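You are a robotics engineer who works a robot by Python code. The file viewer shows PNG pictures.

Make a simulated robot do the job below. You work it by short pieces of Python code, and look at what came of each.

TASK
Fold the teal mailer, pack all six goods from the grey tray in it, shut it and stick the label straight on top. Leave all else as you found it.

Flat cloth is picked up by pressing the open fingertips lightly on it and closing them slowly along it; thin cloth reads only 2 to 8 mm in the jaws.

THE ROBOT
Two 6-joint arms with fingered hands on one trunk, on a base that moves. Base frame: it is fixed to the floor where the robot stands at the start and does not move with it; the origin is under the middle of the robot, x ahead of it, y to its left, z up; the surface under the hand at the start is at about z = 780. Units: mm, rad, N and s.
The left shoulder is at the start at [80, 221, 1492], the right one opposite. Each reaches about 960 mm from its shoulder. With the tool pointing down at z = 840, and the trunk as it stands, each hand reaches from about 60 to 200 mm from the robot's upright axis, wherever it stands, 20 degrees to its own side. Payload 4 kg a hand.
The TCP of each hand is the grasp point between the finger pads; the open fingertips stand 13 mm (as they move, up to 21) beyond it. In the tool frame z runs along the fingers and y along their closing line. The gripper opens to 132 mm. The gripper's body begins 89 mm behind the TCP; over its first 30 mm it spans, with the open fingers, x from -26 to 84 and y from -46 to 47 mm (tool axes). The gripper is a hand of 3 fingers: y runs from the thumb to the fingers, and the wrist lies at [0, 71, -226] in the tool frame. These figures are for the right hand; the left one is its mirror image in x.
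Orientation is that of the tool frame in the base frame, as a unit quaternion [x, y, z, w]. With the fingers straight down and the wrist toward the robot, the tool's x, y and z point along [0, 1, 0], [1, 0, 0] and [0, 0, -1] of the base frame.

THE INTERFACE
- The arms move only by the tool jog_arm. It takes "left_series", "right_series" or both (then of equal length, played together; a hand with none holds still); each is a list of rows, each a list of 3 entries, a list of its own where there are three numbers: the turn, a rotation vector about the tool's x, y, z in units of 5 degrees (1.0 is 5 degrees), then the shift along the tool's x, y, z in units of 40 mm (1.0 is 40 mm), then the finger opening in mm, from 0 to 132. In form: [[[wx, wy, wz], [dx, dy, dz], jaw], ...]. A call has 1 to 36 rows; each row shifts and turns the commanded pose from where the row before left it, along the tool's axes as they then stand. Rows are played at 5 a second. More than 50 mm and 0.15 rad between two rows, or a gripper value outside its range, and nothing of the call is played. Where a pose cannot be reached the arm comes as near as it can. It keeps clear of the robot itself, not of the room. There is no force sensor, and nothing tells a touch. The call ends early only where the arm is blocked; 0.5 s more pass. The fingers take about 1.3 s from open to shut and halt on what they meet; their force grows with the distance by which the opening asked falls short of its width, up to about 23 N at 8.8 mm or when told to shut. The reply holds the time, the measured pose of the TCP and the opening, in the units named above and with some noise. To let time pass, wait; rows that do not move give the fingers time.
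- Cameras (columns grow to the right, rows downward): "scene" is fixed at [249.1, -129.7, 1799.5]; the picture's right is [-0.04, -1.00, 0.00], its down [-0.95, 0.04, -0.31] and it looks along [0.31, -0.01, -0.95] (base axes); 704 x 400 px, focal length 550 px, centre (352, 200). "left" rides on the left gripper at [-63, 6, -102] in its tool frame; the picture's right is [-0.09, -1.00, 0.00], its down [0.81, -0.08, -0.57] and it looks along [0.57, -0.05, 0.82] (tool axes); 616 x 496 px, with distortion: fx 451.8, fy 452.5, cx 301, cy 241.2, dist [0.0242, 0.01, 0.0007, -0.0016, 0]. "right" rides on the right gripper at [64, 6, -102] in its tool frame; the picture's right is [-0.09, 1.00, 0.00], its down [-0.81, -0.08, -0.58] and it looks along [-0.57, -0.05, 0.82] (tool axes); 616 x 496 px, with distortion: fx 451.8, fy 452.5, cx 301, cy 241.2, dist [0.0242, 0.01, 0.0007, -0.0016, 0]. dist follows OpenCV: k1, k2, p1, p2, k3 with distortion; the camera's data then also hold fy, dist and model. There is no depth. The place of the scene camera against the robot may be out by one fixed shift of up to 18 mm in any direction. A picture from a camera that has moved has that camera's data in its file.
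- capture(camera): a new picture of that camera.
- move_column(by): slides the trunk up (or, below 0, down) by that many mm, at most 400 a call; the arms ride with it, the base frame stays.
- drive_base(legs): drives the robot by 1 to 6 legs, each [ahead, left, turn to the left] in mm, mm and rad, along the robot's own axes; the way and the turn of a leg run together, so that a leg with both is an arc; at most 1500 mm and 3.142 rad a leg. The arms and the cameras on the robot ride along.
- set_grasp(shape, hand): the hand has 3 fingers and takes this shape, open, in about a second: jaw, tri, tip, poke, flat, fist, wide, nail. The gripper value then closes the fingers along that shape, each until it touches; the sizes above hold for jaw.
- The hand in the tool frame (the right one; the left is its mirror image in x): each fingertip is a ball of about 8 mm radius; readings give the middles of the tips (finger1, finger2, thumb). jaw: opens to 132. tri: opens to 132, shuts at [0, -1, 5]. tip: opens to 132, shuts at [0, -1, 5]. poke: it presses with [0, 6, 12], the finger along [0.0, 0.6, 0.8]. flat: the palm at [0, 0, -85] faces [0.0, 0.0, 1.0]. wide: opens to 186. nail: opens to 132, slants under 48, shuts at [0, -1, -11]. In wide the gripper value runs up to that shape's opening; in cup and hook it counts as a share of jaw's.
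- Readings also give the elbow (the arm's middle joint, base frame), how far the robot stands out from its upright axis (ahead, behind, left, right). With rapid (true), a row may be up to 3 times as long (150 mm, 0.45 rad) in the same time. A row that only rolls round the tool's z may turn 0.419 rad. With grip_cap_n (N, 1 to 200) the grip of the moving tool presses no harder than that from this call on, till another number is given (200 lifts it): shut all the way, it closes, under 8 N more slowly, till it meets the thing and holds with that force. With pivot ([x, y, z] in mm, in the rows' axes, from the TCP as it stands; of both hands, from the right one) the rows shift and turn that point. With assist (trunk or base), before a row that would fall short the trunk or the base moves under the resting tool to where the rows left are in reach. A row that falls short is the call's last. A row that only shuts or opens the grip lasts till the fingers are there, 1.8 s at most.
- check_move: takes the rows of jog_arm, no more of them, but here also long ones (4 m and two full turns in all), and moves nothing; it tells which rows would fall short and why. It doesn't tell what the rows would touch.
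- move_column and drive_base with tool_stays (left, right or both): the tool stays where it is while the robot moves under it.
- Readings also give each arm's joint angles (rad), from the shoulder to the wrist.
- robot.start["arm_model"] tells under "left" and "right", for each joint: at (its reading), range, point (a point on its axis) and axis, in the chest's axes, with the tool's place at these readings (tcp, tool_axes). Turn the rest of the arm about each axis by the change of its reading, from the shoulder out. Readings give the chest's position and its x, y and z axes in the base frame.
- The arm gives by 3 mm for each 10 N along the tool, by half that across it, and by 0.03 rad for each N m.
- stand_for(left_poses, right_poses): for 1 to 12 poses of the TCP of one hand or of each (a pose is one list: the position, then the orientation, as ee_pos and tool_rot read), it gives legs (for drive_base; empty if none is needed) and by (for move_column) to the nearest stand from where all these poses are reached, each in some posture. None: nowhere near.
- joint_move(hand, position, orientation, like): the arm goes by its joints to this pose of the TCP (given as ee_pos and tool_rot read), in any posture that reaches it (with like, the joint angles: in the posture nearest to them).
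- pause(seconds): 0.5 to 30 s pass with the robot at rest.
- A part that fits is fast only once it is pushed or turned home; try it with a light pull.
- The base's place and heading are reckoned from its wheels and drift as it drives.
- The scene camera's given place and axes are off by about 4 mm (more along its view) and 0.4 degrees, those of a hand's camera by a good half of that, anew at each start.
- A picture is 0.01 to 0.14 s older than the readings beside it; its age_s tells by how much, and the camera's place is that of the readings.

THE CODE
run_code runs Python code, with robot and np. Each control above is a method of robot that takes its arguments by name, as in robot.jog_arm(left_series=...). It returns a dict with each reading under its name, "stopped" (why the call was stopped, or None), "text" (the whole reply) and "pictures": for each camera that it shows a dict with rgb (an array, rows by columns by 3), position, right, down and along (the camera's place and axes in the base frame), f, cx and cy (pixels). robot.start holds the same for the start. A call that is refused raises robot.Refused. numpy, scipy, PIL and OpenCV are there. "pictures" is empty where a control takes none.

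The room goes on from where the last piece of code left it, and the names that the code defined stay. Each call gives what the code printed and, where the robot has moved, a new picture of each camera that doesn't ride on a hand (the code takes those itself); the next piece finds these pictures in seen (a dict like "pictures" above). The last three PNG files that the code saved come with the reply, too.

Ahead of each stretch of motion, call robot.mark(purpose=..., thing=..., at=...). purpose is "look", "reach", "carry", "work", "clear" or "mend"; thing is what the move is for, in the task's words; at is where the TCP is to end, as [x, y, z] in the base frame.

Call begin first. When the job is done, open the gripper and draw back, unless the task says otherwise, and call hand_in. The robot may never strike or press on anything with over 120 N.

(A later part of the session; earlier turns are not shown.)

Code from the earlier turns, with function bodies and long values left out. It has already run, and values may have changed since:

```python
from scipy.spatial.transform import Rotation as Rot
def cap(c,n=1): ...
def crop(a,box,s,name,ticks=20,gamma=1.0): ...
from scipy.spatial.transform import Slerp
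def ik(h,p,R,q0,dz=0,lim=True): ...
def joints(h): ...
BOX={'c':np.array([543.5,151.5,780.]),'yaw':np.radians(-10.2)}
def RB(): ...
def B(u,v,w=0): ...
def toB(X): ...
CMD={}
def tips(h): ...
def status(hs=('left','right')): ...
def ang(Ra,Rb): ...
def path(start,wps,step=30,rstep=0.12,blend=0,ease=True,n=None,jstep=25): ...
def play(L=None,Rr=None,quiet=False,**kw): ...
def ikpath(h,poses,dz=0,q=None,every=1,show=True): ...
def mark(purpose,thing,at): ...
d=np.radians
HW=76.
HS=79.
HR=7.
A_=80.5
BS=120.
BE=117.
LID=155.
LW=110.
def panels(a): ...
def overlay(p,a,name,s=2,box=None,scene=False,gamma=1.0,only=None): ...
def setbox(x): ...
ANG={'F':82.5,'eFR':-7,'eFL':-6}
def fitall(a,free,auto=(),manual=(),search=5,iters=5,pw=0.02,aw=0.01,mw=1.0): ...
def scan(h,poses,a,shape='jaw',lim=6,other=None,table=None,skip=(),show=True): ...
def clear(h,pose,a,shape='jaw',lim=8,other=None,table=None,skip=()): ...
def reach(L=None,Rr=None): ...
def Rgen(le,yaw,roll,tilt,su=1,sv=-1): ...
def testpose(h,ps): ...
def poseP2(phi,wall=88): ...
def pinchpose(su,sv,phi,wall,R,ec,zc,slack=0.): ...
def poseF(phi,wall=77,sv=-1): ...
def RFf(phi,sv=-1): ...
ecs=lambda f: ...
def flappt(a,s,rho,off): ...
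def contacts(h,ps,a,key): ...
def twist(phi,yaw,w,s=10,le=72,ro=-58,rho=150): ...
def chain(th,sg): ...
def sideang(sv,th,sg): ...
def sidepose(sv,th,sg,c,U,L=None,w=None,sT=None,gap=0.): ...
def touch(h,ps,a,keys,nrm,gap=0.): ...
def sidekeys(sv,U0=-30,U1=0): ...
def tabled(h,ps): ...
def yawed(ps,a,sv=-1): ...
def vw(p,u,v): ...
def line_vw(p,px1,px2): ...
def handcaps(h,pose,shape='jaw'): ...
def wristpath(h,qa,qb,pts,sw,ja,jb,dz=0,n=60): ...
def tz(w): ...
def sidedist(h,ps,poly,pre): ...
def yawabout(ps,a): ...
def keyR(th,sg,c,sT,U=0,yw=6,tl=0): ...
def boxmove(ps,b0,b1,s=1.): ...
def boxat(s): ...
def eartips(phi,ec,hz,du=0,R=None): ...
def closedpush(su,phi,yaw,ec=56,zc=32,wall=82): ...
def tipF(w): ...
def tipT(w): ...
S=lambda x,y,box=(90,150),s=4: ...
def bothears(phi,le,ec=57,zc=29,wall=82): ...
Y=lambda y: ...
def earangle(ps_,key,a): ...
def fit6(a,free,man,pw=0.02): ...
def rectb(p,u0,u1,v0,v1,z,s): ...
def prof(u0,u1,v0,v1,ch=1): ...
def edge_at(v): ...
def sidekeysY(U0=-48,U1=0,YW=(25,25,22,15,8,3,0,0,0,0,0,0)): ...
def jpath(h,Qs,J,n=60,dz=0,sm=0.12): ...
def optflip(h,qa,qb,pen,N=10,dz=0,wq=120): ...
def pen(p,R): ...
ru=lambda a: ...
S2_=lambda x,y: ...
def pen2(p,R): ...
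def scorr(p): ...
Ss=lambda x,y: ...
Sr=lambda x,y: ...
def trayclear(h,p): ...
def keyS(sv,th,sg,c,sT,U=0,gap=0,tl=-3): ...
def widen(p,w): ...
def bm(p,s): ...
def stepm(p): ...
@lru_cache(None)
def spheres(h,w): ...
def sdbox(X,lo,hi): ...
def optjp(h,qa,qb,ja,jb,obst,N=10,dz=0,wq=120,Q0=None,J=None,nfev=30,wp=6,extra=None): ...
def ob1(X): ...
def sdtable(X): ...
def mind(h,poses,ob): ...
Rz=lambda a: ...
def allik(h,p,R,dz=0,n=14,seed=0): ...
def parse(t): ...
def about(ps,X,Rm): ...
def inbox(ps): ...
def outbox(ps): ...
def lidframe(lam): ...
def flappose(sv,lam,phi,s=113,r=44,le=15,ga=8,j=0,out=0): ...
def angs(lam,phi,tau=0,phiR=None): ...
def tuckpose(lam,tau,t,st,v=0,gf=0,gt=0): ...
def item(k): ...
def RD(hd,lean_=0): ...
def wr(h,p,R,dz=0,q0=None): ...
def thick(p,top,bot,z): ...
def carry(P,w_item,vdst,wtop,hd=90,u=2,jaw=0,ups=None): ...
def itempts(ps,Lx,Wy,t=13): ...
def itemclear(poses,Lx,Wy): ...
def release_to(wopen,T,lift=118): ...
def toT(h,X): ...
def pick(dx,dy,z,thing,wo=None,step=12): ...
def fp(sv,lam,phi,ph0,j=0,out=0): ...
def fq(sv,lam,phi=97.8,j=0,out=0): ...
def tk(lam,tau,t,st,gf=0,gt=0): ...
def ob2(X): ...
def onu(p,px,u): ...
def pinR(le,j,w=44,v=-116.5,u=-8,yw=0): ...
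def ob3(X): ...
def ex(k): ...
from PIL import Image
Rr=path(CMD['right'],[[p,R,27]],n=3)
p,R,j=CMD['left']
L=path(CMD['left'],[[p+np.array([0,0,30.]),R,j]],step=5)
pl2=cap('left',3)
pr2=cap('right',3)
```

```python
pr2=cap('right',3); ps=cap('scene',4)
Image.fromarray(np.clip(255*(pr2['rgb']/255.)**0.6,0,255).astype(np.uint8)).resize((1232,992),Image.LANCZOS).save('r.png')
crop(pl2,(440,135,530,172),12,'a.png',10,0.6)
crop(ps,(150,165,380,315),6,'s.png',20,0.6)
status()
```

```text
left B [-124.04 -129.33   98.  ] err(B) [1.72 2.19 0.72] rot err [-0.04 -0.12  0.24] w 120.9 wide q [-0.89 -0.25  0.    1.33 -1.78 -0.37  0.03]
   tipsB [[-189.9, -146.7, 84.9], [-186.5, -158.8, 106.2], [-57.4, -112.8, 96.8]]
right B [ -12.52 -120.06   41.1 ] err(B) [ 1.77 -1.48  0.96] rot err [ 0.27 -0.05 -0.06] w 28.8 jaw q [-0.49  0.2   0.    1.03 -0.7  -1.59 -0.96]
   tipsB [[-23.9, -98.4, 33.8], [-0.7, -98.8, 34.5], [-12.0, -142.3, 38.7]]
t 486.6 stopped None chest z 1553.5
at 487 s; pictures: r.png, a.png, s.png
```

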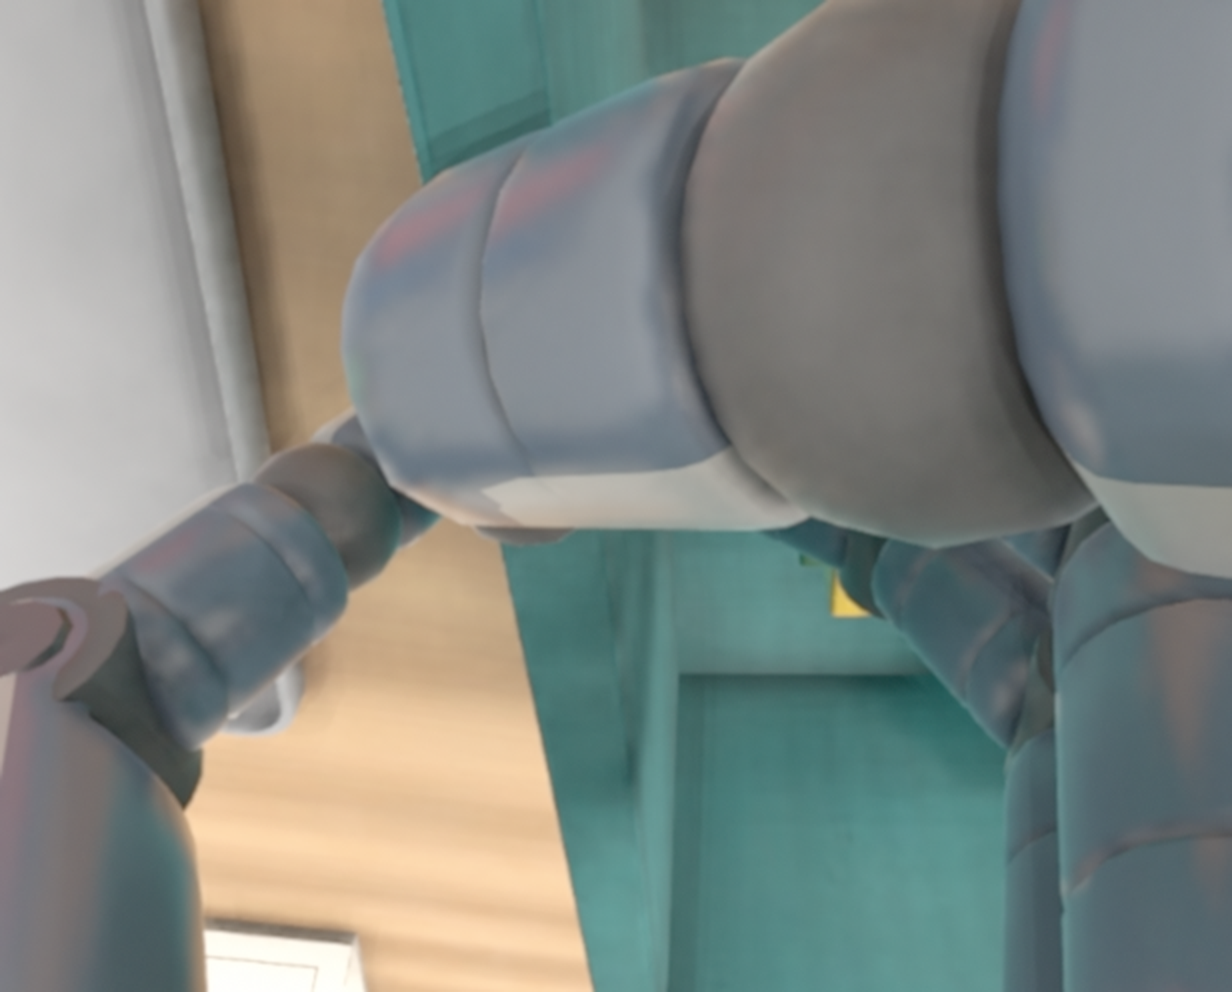

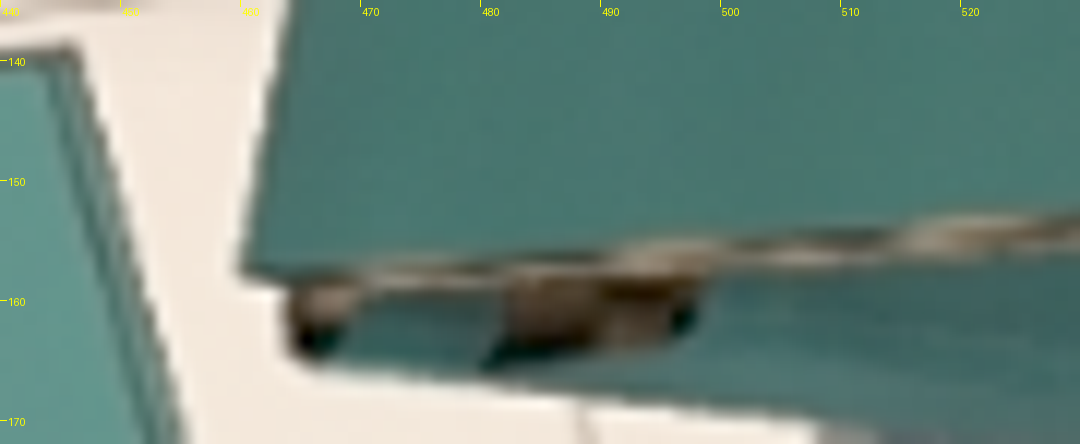

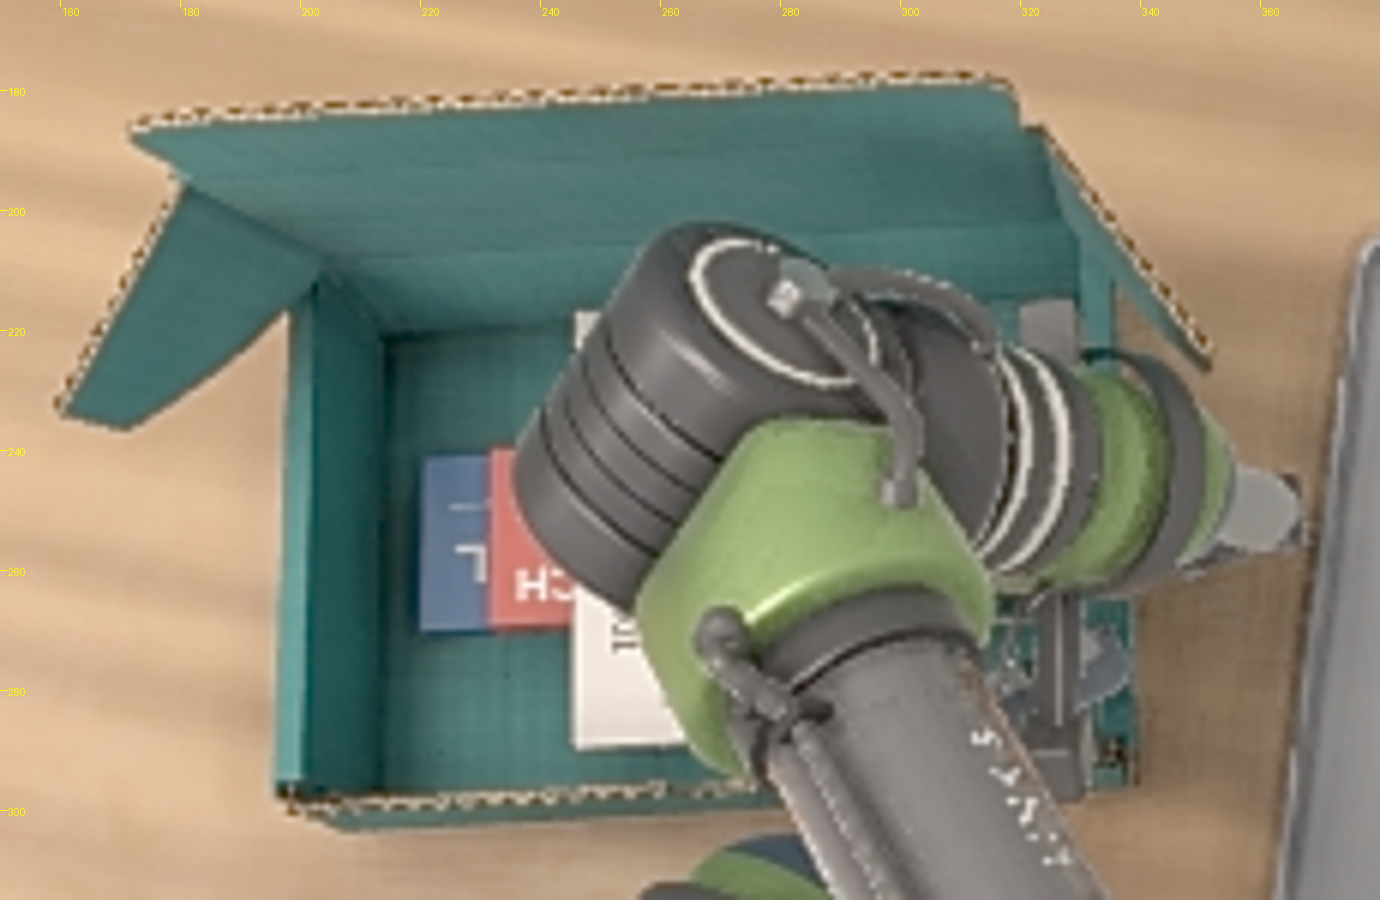

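```python
import linecache
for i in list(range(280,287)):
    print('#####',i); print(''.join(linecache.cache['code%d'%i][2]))
print(ANG, BOX)
ps=cap('scene',16)
aa=angs(13,53,0,57)
overlay(ps,aa,'c.png',5.5,(150,160,390,320),scene=True,gamma=0.7)
```

```text
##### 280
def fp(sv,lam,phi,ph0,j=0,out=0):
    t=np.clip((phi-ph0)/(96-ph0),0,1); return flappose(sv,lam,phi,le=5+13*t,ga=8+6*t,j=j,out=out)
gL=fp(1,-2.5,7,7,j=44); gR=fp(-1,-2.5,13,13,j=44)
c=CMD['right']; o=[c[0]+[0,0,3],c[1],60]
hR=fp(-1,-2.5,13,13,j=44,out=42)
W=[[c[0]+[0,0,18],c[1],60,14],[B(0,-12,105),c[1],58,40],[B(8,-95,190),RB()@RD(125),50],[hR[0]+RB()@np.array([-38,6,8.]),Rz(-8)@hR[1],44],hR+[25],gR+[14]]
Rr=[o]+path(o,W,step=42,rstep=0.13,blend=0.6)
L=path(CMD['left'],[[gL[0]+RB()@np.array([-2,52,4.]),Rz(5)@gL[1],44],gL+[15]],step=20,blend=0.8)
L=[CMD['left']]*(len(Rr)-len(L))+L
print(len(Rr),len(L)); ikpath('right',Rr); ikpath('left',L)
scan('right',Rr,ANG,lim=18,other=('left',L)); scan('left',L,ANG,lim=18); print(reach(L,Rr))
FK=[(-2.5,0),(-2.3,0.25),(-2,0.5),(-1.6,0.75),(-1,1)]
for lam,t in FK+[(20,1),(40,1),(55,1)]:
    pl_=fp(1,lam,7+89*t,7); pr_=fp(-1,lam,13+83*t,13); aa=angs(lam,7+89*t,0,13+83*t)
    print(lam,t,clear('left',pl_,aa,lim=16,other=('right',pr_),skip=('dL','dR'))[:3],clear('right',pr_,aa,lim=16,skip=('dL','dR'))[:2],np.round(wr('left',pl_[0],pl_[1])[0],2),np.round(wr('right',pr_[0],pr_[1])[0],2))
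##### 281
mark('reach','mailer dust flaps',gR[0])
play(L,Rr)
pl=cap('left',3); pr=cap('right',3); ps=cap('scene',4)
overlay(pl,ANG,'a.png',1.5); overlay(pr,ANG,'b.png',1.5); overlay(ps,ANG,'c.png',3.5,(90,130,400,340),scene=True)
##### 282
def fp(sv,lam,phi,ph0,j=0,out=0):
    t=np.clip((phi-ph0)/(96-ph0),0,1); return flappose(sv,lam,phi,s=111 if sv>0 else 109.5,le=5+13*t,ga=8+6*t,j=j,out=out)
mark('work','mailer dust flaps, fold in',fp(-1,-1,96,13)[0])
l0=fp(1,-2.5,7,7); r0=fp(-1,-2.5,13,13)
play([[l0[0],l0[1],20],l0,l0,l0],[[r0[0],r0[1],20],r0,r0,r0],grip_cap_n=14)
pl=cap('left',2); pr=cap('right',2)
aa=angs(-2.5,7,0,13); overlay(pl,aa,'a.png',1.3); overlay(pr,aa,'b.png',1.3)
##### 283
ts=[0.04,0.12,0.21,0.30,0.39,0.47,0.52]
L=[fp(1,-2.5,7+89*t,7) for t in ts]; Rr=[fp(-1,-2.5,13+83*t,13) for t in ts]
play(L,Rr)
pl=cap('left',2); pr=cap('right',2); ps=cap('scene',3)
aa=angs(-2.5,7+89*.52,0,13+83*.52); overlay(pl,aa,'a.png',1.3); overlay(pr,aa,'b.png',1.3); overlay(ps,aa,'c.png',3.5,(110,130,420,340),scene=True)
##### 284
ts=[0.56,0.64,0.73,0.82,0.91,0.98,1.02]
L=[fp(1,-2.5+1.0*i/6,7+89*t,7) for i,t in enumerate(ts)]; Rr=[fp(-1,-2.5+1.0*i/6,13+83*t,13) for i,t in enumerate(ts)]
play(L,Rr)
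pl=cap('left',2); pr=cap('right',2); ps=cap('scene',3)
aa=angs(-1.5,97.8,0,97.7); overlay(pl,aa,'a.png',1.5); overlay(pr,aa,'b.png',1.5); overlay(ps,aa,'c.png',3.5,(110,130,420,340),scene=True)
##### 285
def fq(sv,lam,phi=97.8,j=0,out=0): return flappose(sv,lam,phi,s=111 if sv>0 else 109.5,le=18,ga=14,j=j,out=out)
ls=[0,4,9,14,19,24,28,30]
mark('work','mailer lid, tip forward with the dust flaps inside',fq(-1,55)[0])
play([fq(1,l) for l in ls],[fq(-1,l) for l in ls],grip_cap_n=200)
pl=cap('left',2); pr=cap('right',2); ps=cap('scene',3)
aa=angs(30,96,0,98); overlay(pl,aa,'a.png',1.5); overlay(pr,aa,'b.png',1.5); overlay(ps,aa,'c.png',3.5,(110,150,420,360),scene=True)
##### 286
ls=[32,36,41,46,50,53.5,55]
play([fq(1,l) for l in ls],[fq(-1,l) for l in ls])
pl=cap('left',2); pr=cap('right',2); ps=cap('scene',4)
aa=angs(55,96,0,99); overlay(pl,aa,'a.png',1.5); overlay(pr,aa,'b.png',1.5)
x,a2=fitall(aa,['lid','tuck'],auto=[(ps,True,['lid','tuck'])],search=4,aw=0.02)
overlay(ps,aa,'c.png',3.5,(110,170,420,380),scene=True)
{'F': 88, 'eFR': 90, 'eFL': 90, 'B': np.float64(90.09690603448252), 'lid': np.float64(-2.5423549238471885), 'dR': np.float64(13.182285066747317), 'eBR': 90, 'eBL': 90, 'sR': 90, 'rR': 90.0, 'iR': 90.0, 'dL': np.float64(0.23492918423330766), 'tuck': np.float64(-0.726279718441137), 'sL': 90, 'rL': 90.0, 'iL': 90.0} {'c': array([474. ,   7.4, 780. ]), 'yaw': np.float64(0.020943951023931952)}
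at 487 s; pictures: c.png
```

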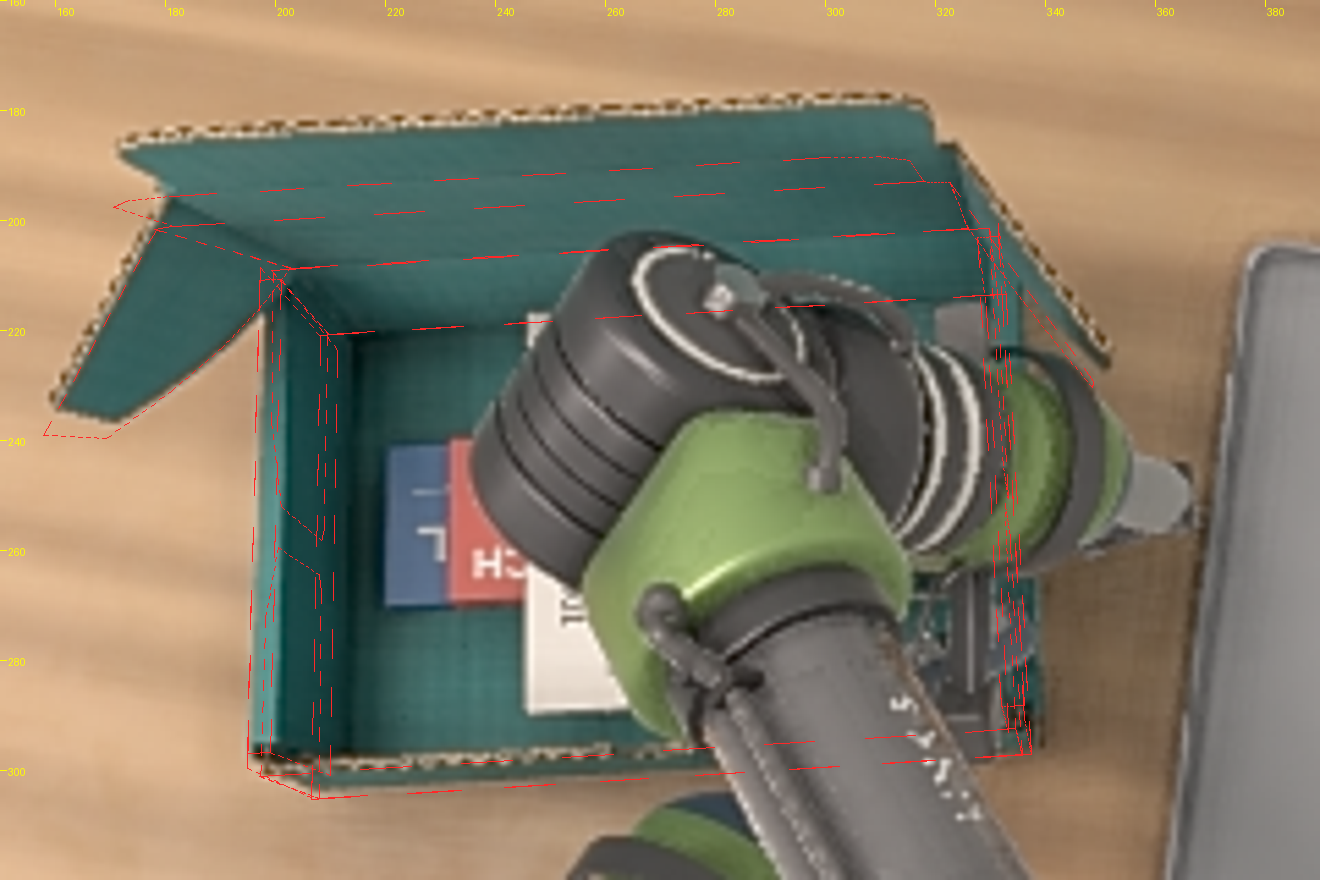

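```python
setbox([474.5,4.5,1.2]); aa=angs(9,53,0,57)
x,a2=fitall(aa,['lid','dL','dR','tuck'],auto=[(ps,True,['lid','tuck','dL','dR','F'])],search=4,aw=0.05)
print(x,{k:round(float(a2[k]),1) for k in ('lid','dL','dR','tuck')})
setbox(x)
overlay(ps,a2,'c.png',5.5,(150,160,390,320),scene=True,gamma=0.7)
pr=cap('right',4); pl=cap('left',4)
overlay(pr,a2,'a.png',1.8,gamma=0.7); overlay(pl,a2,'b.png',1.8,gamma=0.7)
```

```text
fit [478.8   1.4   0.8] {'lid': 13.1, 'dL': 51.3, 'dR': 60.8, 'tuck': -7.3} n 139 rms 0.76 manual []
[478.79   1.43   0.81  13.08  51.27  60.76  -7.26] {'lid': 13.1, 'dL': 51.3, 'dR': 60.8, 'tuck': -7.3}
at 487 s; pictures: c.png, a.png, b.png
```

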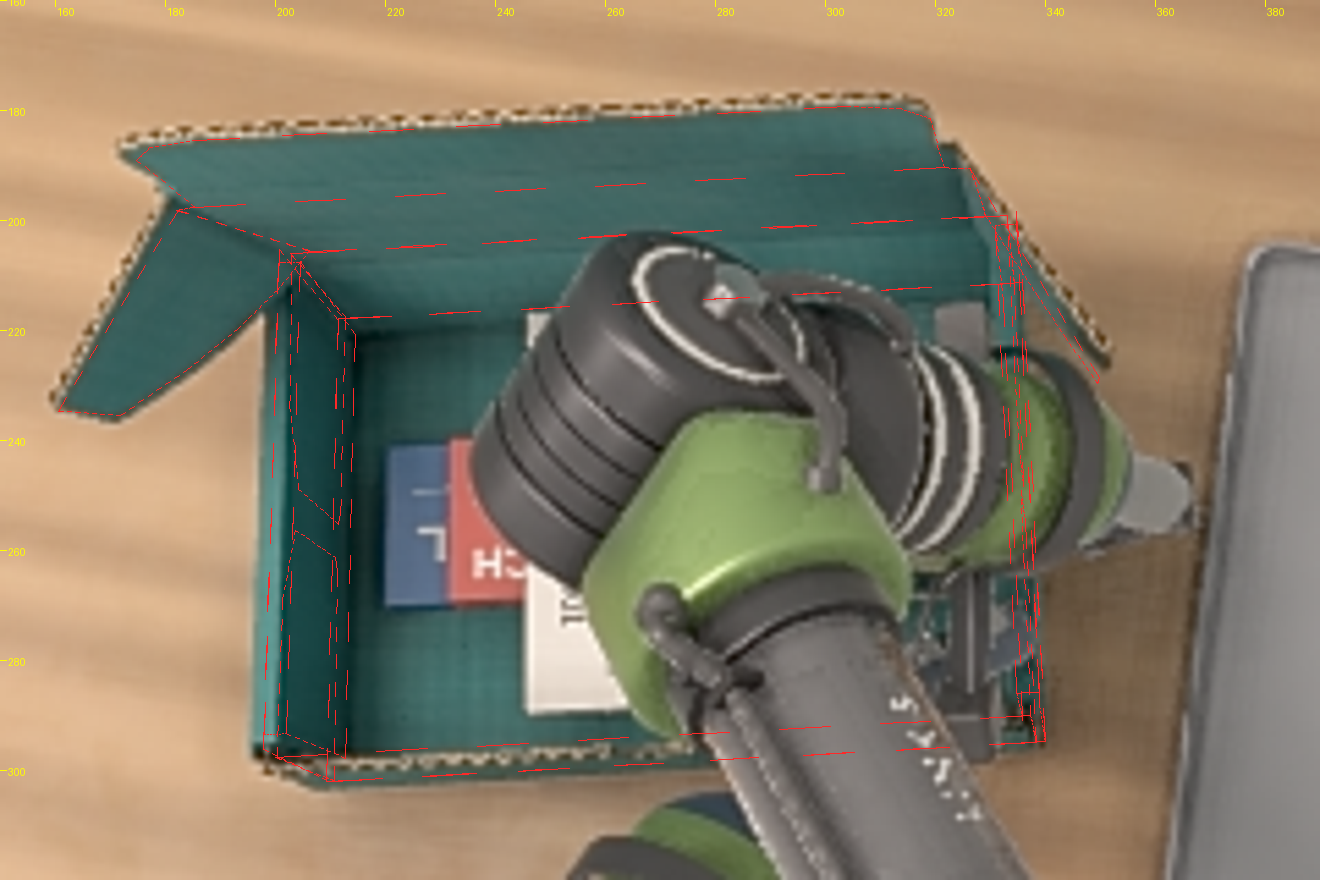

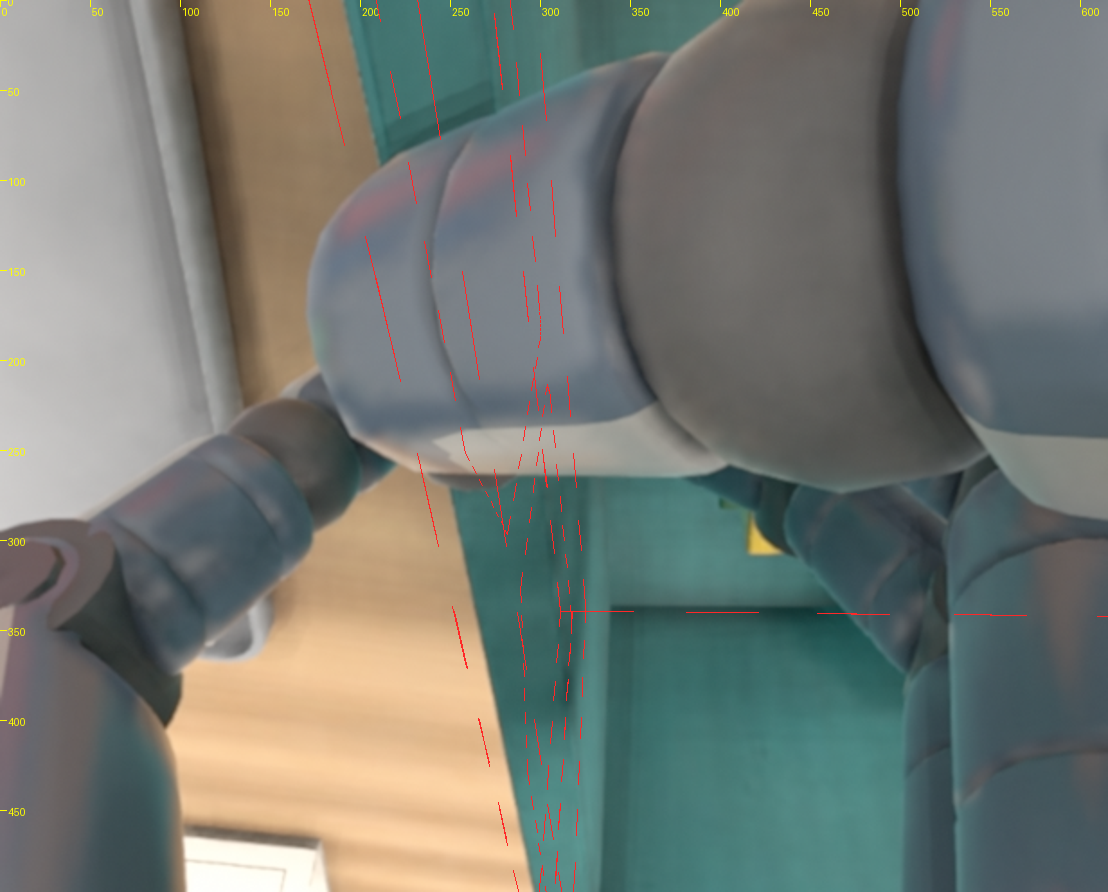

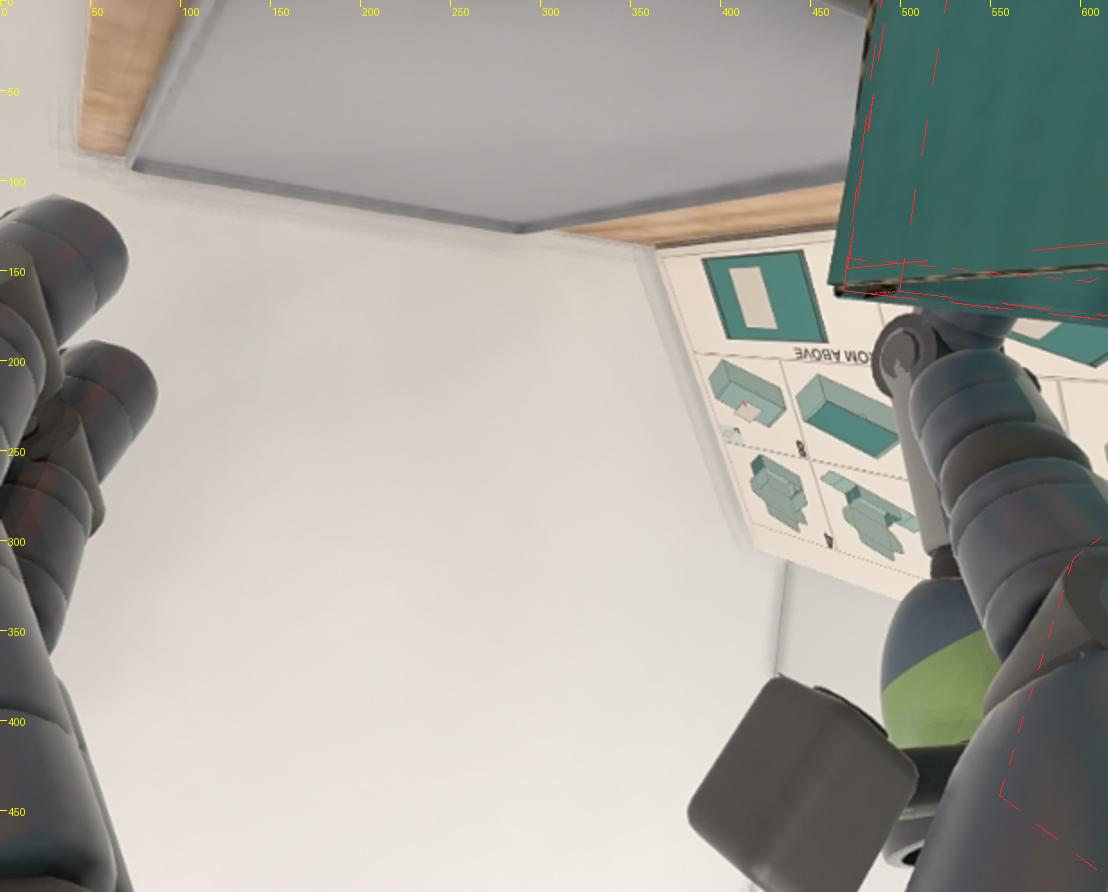

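```python
print(A_,HW,BE,BS,HS,HR,LW,LID)
setbox([475,4.3,1.1]); aa=angs(9,53,0,57)
v1=BS+HS
man=[(ps,True,'F',(-(A_+HW),BE),(198.4,300.5)),(ps,True,'rL',(-76.5,v1),(196.3,296)),
     (ps,True,'dL',(281,177.5),(159.8,234.2)),(ps,True,'dL',(225,177.5),(171.8,236.3)),(ps,True,'dL',(305,110),(181.3,196.4)),
     (ps,True,'dR',(281,-177.5),(351.6,224.9)),(ps,True,'dR',(305,-110),(323.6,186.7)),
     (ps,True,'tuck',(380,95),(171.9,187.2)),(ps,True,'tuck',(380,-95),(318.2,178.4)),
     (ps,True,'base',(A_,112),(213.7,221.3)),
     (pl,False,'F',(-(A_+HW),-BE),(461,158)),(pr,False,'base',(A_-1,-112),(339,337))]
x,a2=fitall(aa,['lid','dL','dR','tuck'],manual=man,aw=0.02)
setbox(x)
overlay(ps,a2,'c.png',5.5,(150,160,390,320),scene=True,gamma=0.7)
overlay(pr,a2,'a.png',1.5,gamma=0.7)
```

```text
80.5 76.0 117.0 120.0 79.0 7.0 110.0 155.0
fit [474.7   4.3   1.2] {'lid': 9.8, 'dL': 53.8, 'dR': 56.1, 'tuck': -0.4} n 0 rms 0.57 manual [ 0.6  0.1  0.5  0.5 -0.   0.2 -0.6  0.9 -0.9 -0.5 -0.5 -1.   0.9  0.8  3.2 -0.4 -6.5  0.5  0.4 -1.1  1.8 -3.2 -0.9 -1. ]
at 487 s; pictures: c.png, a.png
```

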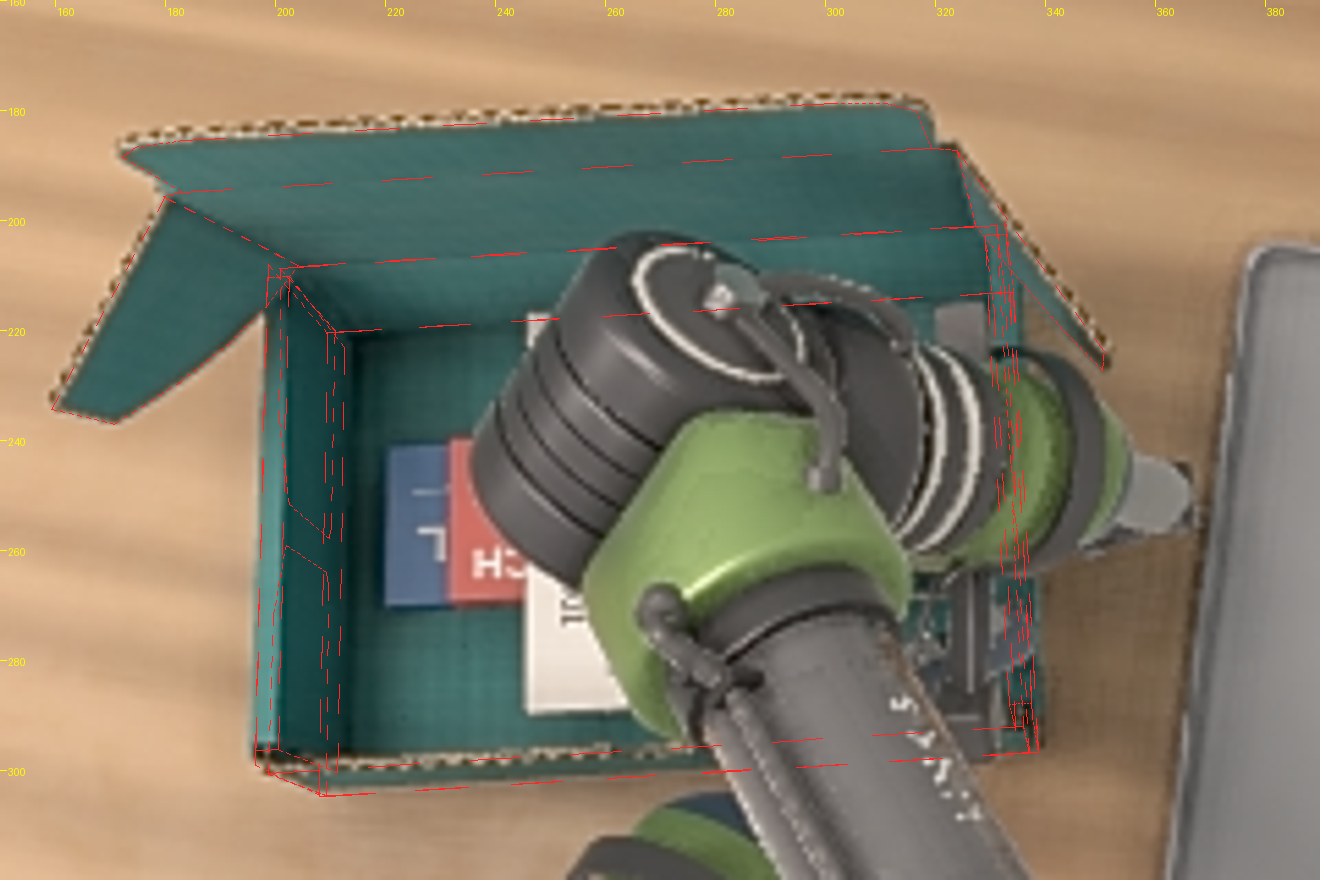

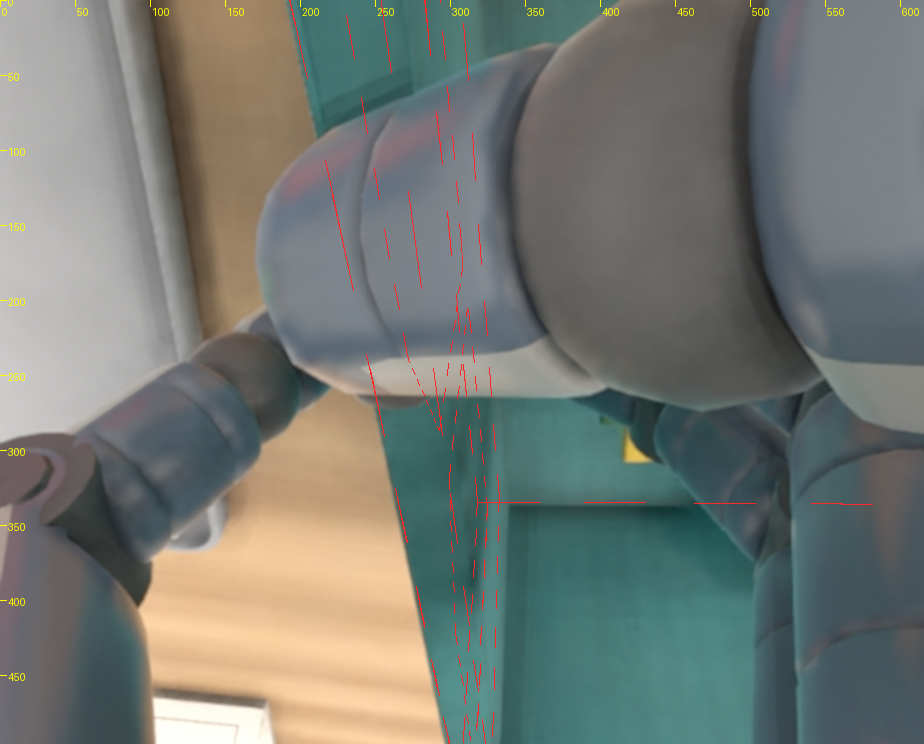

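```python
print([np.round(toT('left',t),1) for t in tips('left')], tipF(120.9), tipT(120.9))
A0=angs(9.8,53.8,0,56.1)
for lam in (48,52,55):
  for ga,r_,s_ in ((14,44,111),(22,47,110),(28,48,108),(34,48,108)):
    pL=flappose(1,lam,96,s=s_,r=r_,le=18,ga=ga)
    tm=[min([c[0] for c in clear('left',pL,angs(lam,96,tau),lim=40,skip=[k for k in panels(A0) if k!='tuck'])]+[99]) for tau in (30,40,50,60,70)]
    q,e=ik('left',pL[0],pL[1],np.array([-.5,-.2,0,1.3,0.5,-1.2,0.5]))
    print(lam,ga,tm,clear('left',pL,angs(lam,96,0),lim=25,skip=('dL','tuck'))[:2],np.round(q,2),np.round(e,2))
```

```text
[array([-12.2,  68.1,   4.8]), array([12.5, 68.2,  5.5]), array([  0.2, -68.6,   3.1])] [ 0.   68.45  5.  ] [  0.   -69.45   4.5 ]
48 14 [12.4, 2.3, -7.8, -12.4, -12.3] [(22.5, 'f1d', 'lid'), (24.9, 'f1m', 'lid')] [-0.67 -0.38  0.    1.51 -1.25 -1.02  0.12] 0.0
48 22 [26.4, 15.2, 3.9, -6.9, -12.7] [(22.8, 'f2d', 'iL'), (22.8, 'f2d', 'rL')] [-0.73 -0.35  0.    1.38 -1.43 -1.09  0.38] 0.0
48 28 [35.8, 25.1, 13.7, 2.4, -8.0] [(20.6, 'f2d', 'iL'), (20.6, 'f2d', 'rL')] [-0.77 -0.3   0.    1.25 -1.55 -1.15  0.56] 0.0
48 34 [99, 33.1, 21.3, 9.6, -1.6] [(20.2, 'f2d', 'iL'), (20.2, 'f2d', 'rL')] [-0.8  -0.25  0.    1.11 -1.65 -1.23  0.72] 0.0
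52 14 [12.4, 2.3, -7.8, -12.4, -12.3] [(18.9, 'f2d', 'iL'), (18.9, 'f2d', 'rL')] [-0.7  -0.36  0.    1.42 -1.35 -1.04  0.28] 0.0
52 22 [26.4, 15.2, 3.9, -6.9, -12.7] [(16.2, 'f2d', 'iL'), (16.2, 'f2d', 'rL')] [-0.76 -0.31  0.    1.26 -1.52 -1.12  0.53] 0.0
52 28 [35.8, 25.1, 13.7, 2.4, -8.0] [(14.5, 'f2d', 'iL'), (14.5, 'f2d', 'rL')] [-0.79 -0.26  0.    1.12 -1.63 -1.2   0.7 ] 0.0
52 34 [99, 33.1, 21.3, 9.6, -1.6] [(12.3, 'f2m', 'F'), (12.3, 'f2p', 'F')] [-0.81 -0.19  0.    0.95 -1.72 -1.3   0.87] 0.0
55 14 [12.4, 2.3, -7.8, -12.4, -12.3] [(14.2, 'f2d', 'iL'), (14.2, 'f2d', 'rL')] [-0.73 -0.34  0.    1.35 -1.43 -1.06  0.39] 0.0
55 22 [26.4, 15.2, 3.9, -6.9, -12.7] [(11.5, 'thd', 'iL'), (11.5, 'thd', 'rL')] [-0.78 -0.28  0.    1.17 -1.58 -1.16  0.64] 0.0
55 28 [35.8, 25.1, 13.7, 2.4, -8.0] [(8.6, 'f2m', 'F'), (9.8, 'thd', 'iL')] [-0.81 -0.21  0.    1.   -1.68 -1.25  0.81] 0.0
55 34 [99, 33.1, 21.3, 9.6, -1.6] [(3.7, 'f2m', 'F'), (4.4, 'f2p', 'F')] [-0.82 -0.13  0.    0.8  -1.76 -1.35  0.98] 0.0
at 487 s; pictures: none, as the robot has not moved
```

```python
def fL(lam,phi,j=0,out=0,s=108): return flappose(1,lam,phi,s=s,r=48,le=18,ga=28,j=j,out=out)
def fR(lam,phi,j=0,out=0,s=109.5): return flappose(-1,lam,phi,s=s,r=44,le=18,ga=14,j=j,out=out)
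gL=fL(9.8,54,j=38); hL=fL(9.8,54,j=42,out=50); gR=fR(9.8,56,j=38)
print(toB(gL[0]),toB(hL[0]),toB(gR[0]))
print('qL',ik('left',hL[0],hL[1],joints('left')),ik('left',gL[0],gL[1],joints('left')),'qR',ik('right',gR[0],gR[1],joints('right')))
print(np.degrees(ang(CMD['left'][1],gL[1])),np.degrees(ang(CMD['right'][1],gR[1])))
print(clear('left',gL,A0,lim=20),clear('right',gR,A0,lim=20))
c=CMD['left']; sl=Slerp([0,1],Rot.from_matrix([c[1],gL[1]]))
Wl=[[c[0]+RB()@np.array([-8,45,14.]),sl(0.02).as_matrix(),105],[B(-115,40,165),sl(0.45).as_matrix(),60],hL+[25],gL+[14]]
L=path(c,Wl,step=40,rstep=0.13,blend=0.8)
c=CMD['right']; sr=Slerp([0,1],Rot.from_matrix([c[1],gR[1]]))
H0,es0,ei0=lidframe(9.8); erR=RB()@(np.cos(d(56))*np.array([0,-1,0.])+np.sin(d(56))*ei0)
Wr=[[c[0]+RB()@np.array([-4,0,30.]),c[1],28,16],[c[0]+RB()@np.array([-16,0,66.]),c[1],32,25],[gR[0]+erR*62+[0,0,-8],sr(0.85).as_matrix(),40],[gR[0]+erR*40,gR[1],40,20],gR+[14]]
Rr=path(c,Wr,step=36,rstep=0.13,blend=0.6)
Rr=[c]*2+Rr
print(len(L),len(Rr)); 
print([list(map(int,toB(p[0]))) for p in L]); print([list(map(int,toB(p[0]))) for p in Rr])
Q,_=ikpath('left',L); print(np.round(Q[:,[0,1,4,5,6]].T,2)); ikpath('right',Rr)
scan('left',L,A0,lim=16,other=('right',Rr)); scan('right',Rr,A0,lim=16,other=('left',L)); print(reach(L,Rr))
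```

```text
[ 22.06 140.18 181.98] [ -4.17 153.98 222.25] [  24.81 -135.96  184.37]
qL (array([ 0.01, -0.31,  0.  ,  2.01, -0.07, -0.92, -2.07]), np.float64(5.984989373763377e-07)) (array([-0.04, -0.24,  0.  ,  1.84, -0.12, -0.83, -2.  ]), np.float64(7.318635335449957e-08)) qR (array([-0.16, -0.1 ,  0.  ,  1.8 , -0.29, -1.16, -1.92]), np.float64(6.10541524217581e-08))
36.638905141156286 46.47956700469786
[(16.0, 'thd', 'dL'), (17.2, 'f1d', 'dL'), (17.2, 'f2d', 'dL')] [(16.2, 'thd', 'dR'), (16.9, 'f1d', 'dR'), (16.9, 'f2d', 'dR')]
16 16
[[-129, -110, 103], [-131, -73, 116], [-127, -37, 131], [-121, 0, 147], [-113, 32, 161], [-100, 54, 172], [-84, 71, 180], [-68, 88, 189], [-51, 105, 197], [-35, 121, 206], [-19, 138, 214], [-5, 149, 217], [3, 149, 210], [11, 145, 198], [18, 142, 187], [22, 140, 181]]
[[-14, -116, 40], [-14, -116, 40], [-15, -116, 47], [-18, -116, 63], [-23, -116, 83], [-29, -118, 104], [-29, -126, 117], [-28, -136, 129], [-28, -146, 140], [-27, -156, 152], [-25, -166, 163], [-16, -164, 173], [-3, -155, 179], [7, -147, 181], [19, -139, 183], [24, -135, 184]]
left ik err max 0.0 at 10 min [-0.85 -0.54  0.    1.38 -1.78 -0.91 -2.07] max [-0.   -0.24  0.    2.01 -0.02 -0.22  0.01] end [-0.04 -0.24  0.    1.84 -0.12 -0.83 -2.  ]
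[[-0.85 -0.75 -0.65 -0.52 -0.39 -0.28 -0.21 -0.15 -0.1  -0.06 -0.02 -0.01 -0.   -0.02 -0.03 -0.04]
 [-0.29 -0.38 -0.45 -0.51 -0.54 -0.54 -0.52 -0.49 -0.45 -0.41 -0.36 -0.31 -0.29 -0.27 -0.25 -0.24]
 [-1.78 -1.65 -1.14 -0.61 -0.27 -0.1  -0.04 -0.02 -0.02 -0.03 -0.05 -0.08 -0.08 -0.1  -0.11 -0.12]
 [-0.33 -0.25 -0.22 -0.25 -0.33 -0.41 -0.5  -0.59 -0.68 -0.77 -0.85 -0.91 -0.89 -0.87 -0.84 -0.83]
 [ 0.01 -0.16 -0.7  -1.27 -1.66 -1.88 -1.97 -2.02 -2.04 -2.06 -2.07 -2.05 -2.05 -2.03 -2.01 -2.  ]]
right ik err max 0.0 at 12 min [-0.51 -0.21  0.    1.   -0.72 -1.77 -1.96] max [-0.11  0.21  0.    1.87 -0.26 -1.13 -0.95] end [-0.16 -0.1   0.    1.8  -0.29 -1.16 -1.92]
left near: [(6.6, 10, 'thd', 'dL'), (10.9, 0, 'thm', 'Ocam'), (12.8, 0, 'thd', 'Ocam'), (13.5, 9, 'thm', 'dL'), (15.1, 0, 'thp', 'Ocam'), (17.7, 0, 'thd', 'Of1p'), (19.6, 0, 'thm', 'Of1p'), (25.3, 0, 'thm', 'Ostalk')]
right near: [(7.1, 3, 'body', 'dR'), (8.5, 0, 'f1d', 'iR'), (8.6, 0, 'f2d', 'iR'), (8.9, 0, 'thd', 'sR'), (10.1, 4, 'f2d', 'rR'), (10.2, 4, 'thd', 'rR'), (10.3, 4, 'f1d', 'rR'), (10.6, 3, 'wrist', 'tuck')]
True
at 487 s; pictures: scene
```

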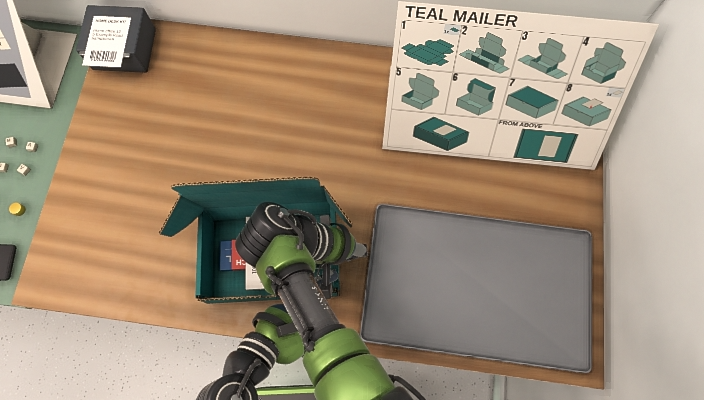

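```python
c=CMD['left']; sl=Slerp([0,1],Rot.from_matrix([c[1],gL[1]]))
erL=RB()@(np.cos(d(54))*np.array([0,1,0.])+np.sin(d(54))*ei0)
Wl=[[c[0]+RB()@np.array([-8,45,14.]),sl(0.02).as_matrix(),105],[B(-112,55,160),sl(0.5).as_matrix(),60],[gL[0]+erL*62+RB()@es0*22,sl(0.95).as_matrix(),42],[gL[0]+erL*38+RB()@es0*15,gL[1],40,22],gL+[14]]
L=path(c,Wl,step=40,rstep=0.13,blend=0.7)
c=CMD['right']
Wr=[[c[0]+RB()@np.array([-10,0,26.]),c[1],28,16],[c[0]+RB()@np.array([-22,0,68.]),c[1],32,25],[gR[0]+erR*62+[0,0,-8],sr(0.85).as_matrix(),40],[gR[0]+erR*40,gR[1],40,20],gR+[14]]
Rr=path(c,Wr,step=36,rstep=0.13,blend=0.6)
Rr=[c]*max(2,len(L)-len(Rr))+Rr
print(len(L),len(Rr))
a=scan('left',L,A0,lim=16,other=('right',Rr)); b=scan('right',Rr,A0,lim=16,other=('left',L))
if a>8 and b>8 and reach(L,Rr):
    mark('reach','mailer dust flaps',gR[0]); play(L,Rr)
    pl=cap('left',3); pr=cap('right',3); ps=cap('scene',6)
    overlay(pl,A0,'a.png',1.5,gamma=0.7); overlay(pr,A0,'b.png',1.5,gamma=0.7); overlay(ps,A0,'c.png',4,(120,150,400,340),scene=True,gamma=0.7)
```

```text
14 16
left near: [(10.8, 0, 'thm', 'Ocam'), (12.8, 0, 'thd', 'Ocam'), (14.8, 0, 'thp', 'Ocam'), (17.8, 0, 'thd', 'Of1p'), (19.5, 0, 'thm', 'Of1p'), (25.2, 0, 'thm', 'Ostalk'), (27.4, 0, 'thd', 'Ostalk'), (27.7, 0, 'thm', 'Obody')]
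right near: [(7.7, 0, 'body', 'dR'), (8.5, 0, 'f1d', 'iR'), (8.6, 0, 'f2d', 'iR'), (8.9, 0, 'thd', 'sR'), (10.2, 4, 'f2d', 'rR'), (10.3, 4, 'f1d', 'rR'), (10.3, 4, 'thd', 'rR'), (10.8, 0, 'cam', 'Othm')]
at 487 s; pictures: none, as the robot has not moved
```

```python
if reach(L,Rr):
    mark('reach','mailer dust flaps',gR[0]); play(L,Rr)
    pl=cap('left',3); pr=cap('right',3); ps=cap('scene',6)
    overlay(pl,A0,'a.png',1.5,gamma=0.7); overlay(pr,A0,'b.png',1.5,gamma=0.7); overlay(ps,A0,'c.png',4,(120,150,400,340),scene=True,gamma=0.7)
```

```text
left B [ 21.79 141.34 182.  ] err(B) [-0.26  1.17  0.02] rot err [ 0.07 -0.19  0.14] w 38.1 wide q [-0.03 -0.25  0.    1.85 -0.12 -0.83 -2.  ]
   tipsB [[-2.9, 126.1, 175.1], [11.8, 114.6, 188.9], [42.9, 158.3, 174.2]]
right B [  26.41 -136.51  184.8 ] err(B) [ 1.6  -0.54  0.43] rot err [ 0.22  0.06 -0.31] w 38.5 jaw q [-0.16 -0.11  0.    1.81 -0.29 -1.16 -1.91]
   tipsB [[1.8, -121.5, 180.6], [18.4, -108.4, 189.7], [45.3, -156.3, 175.5]]
t 491.2 stopped None chest z 1553.5
at 491 s; pictures: scene, a.png, b.png, c.png
```

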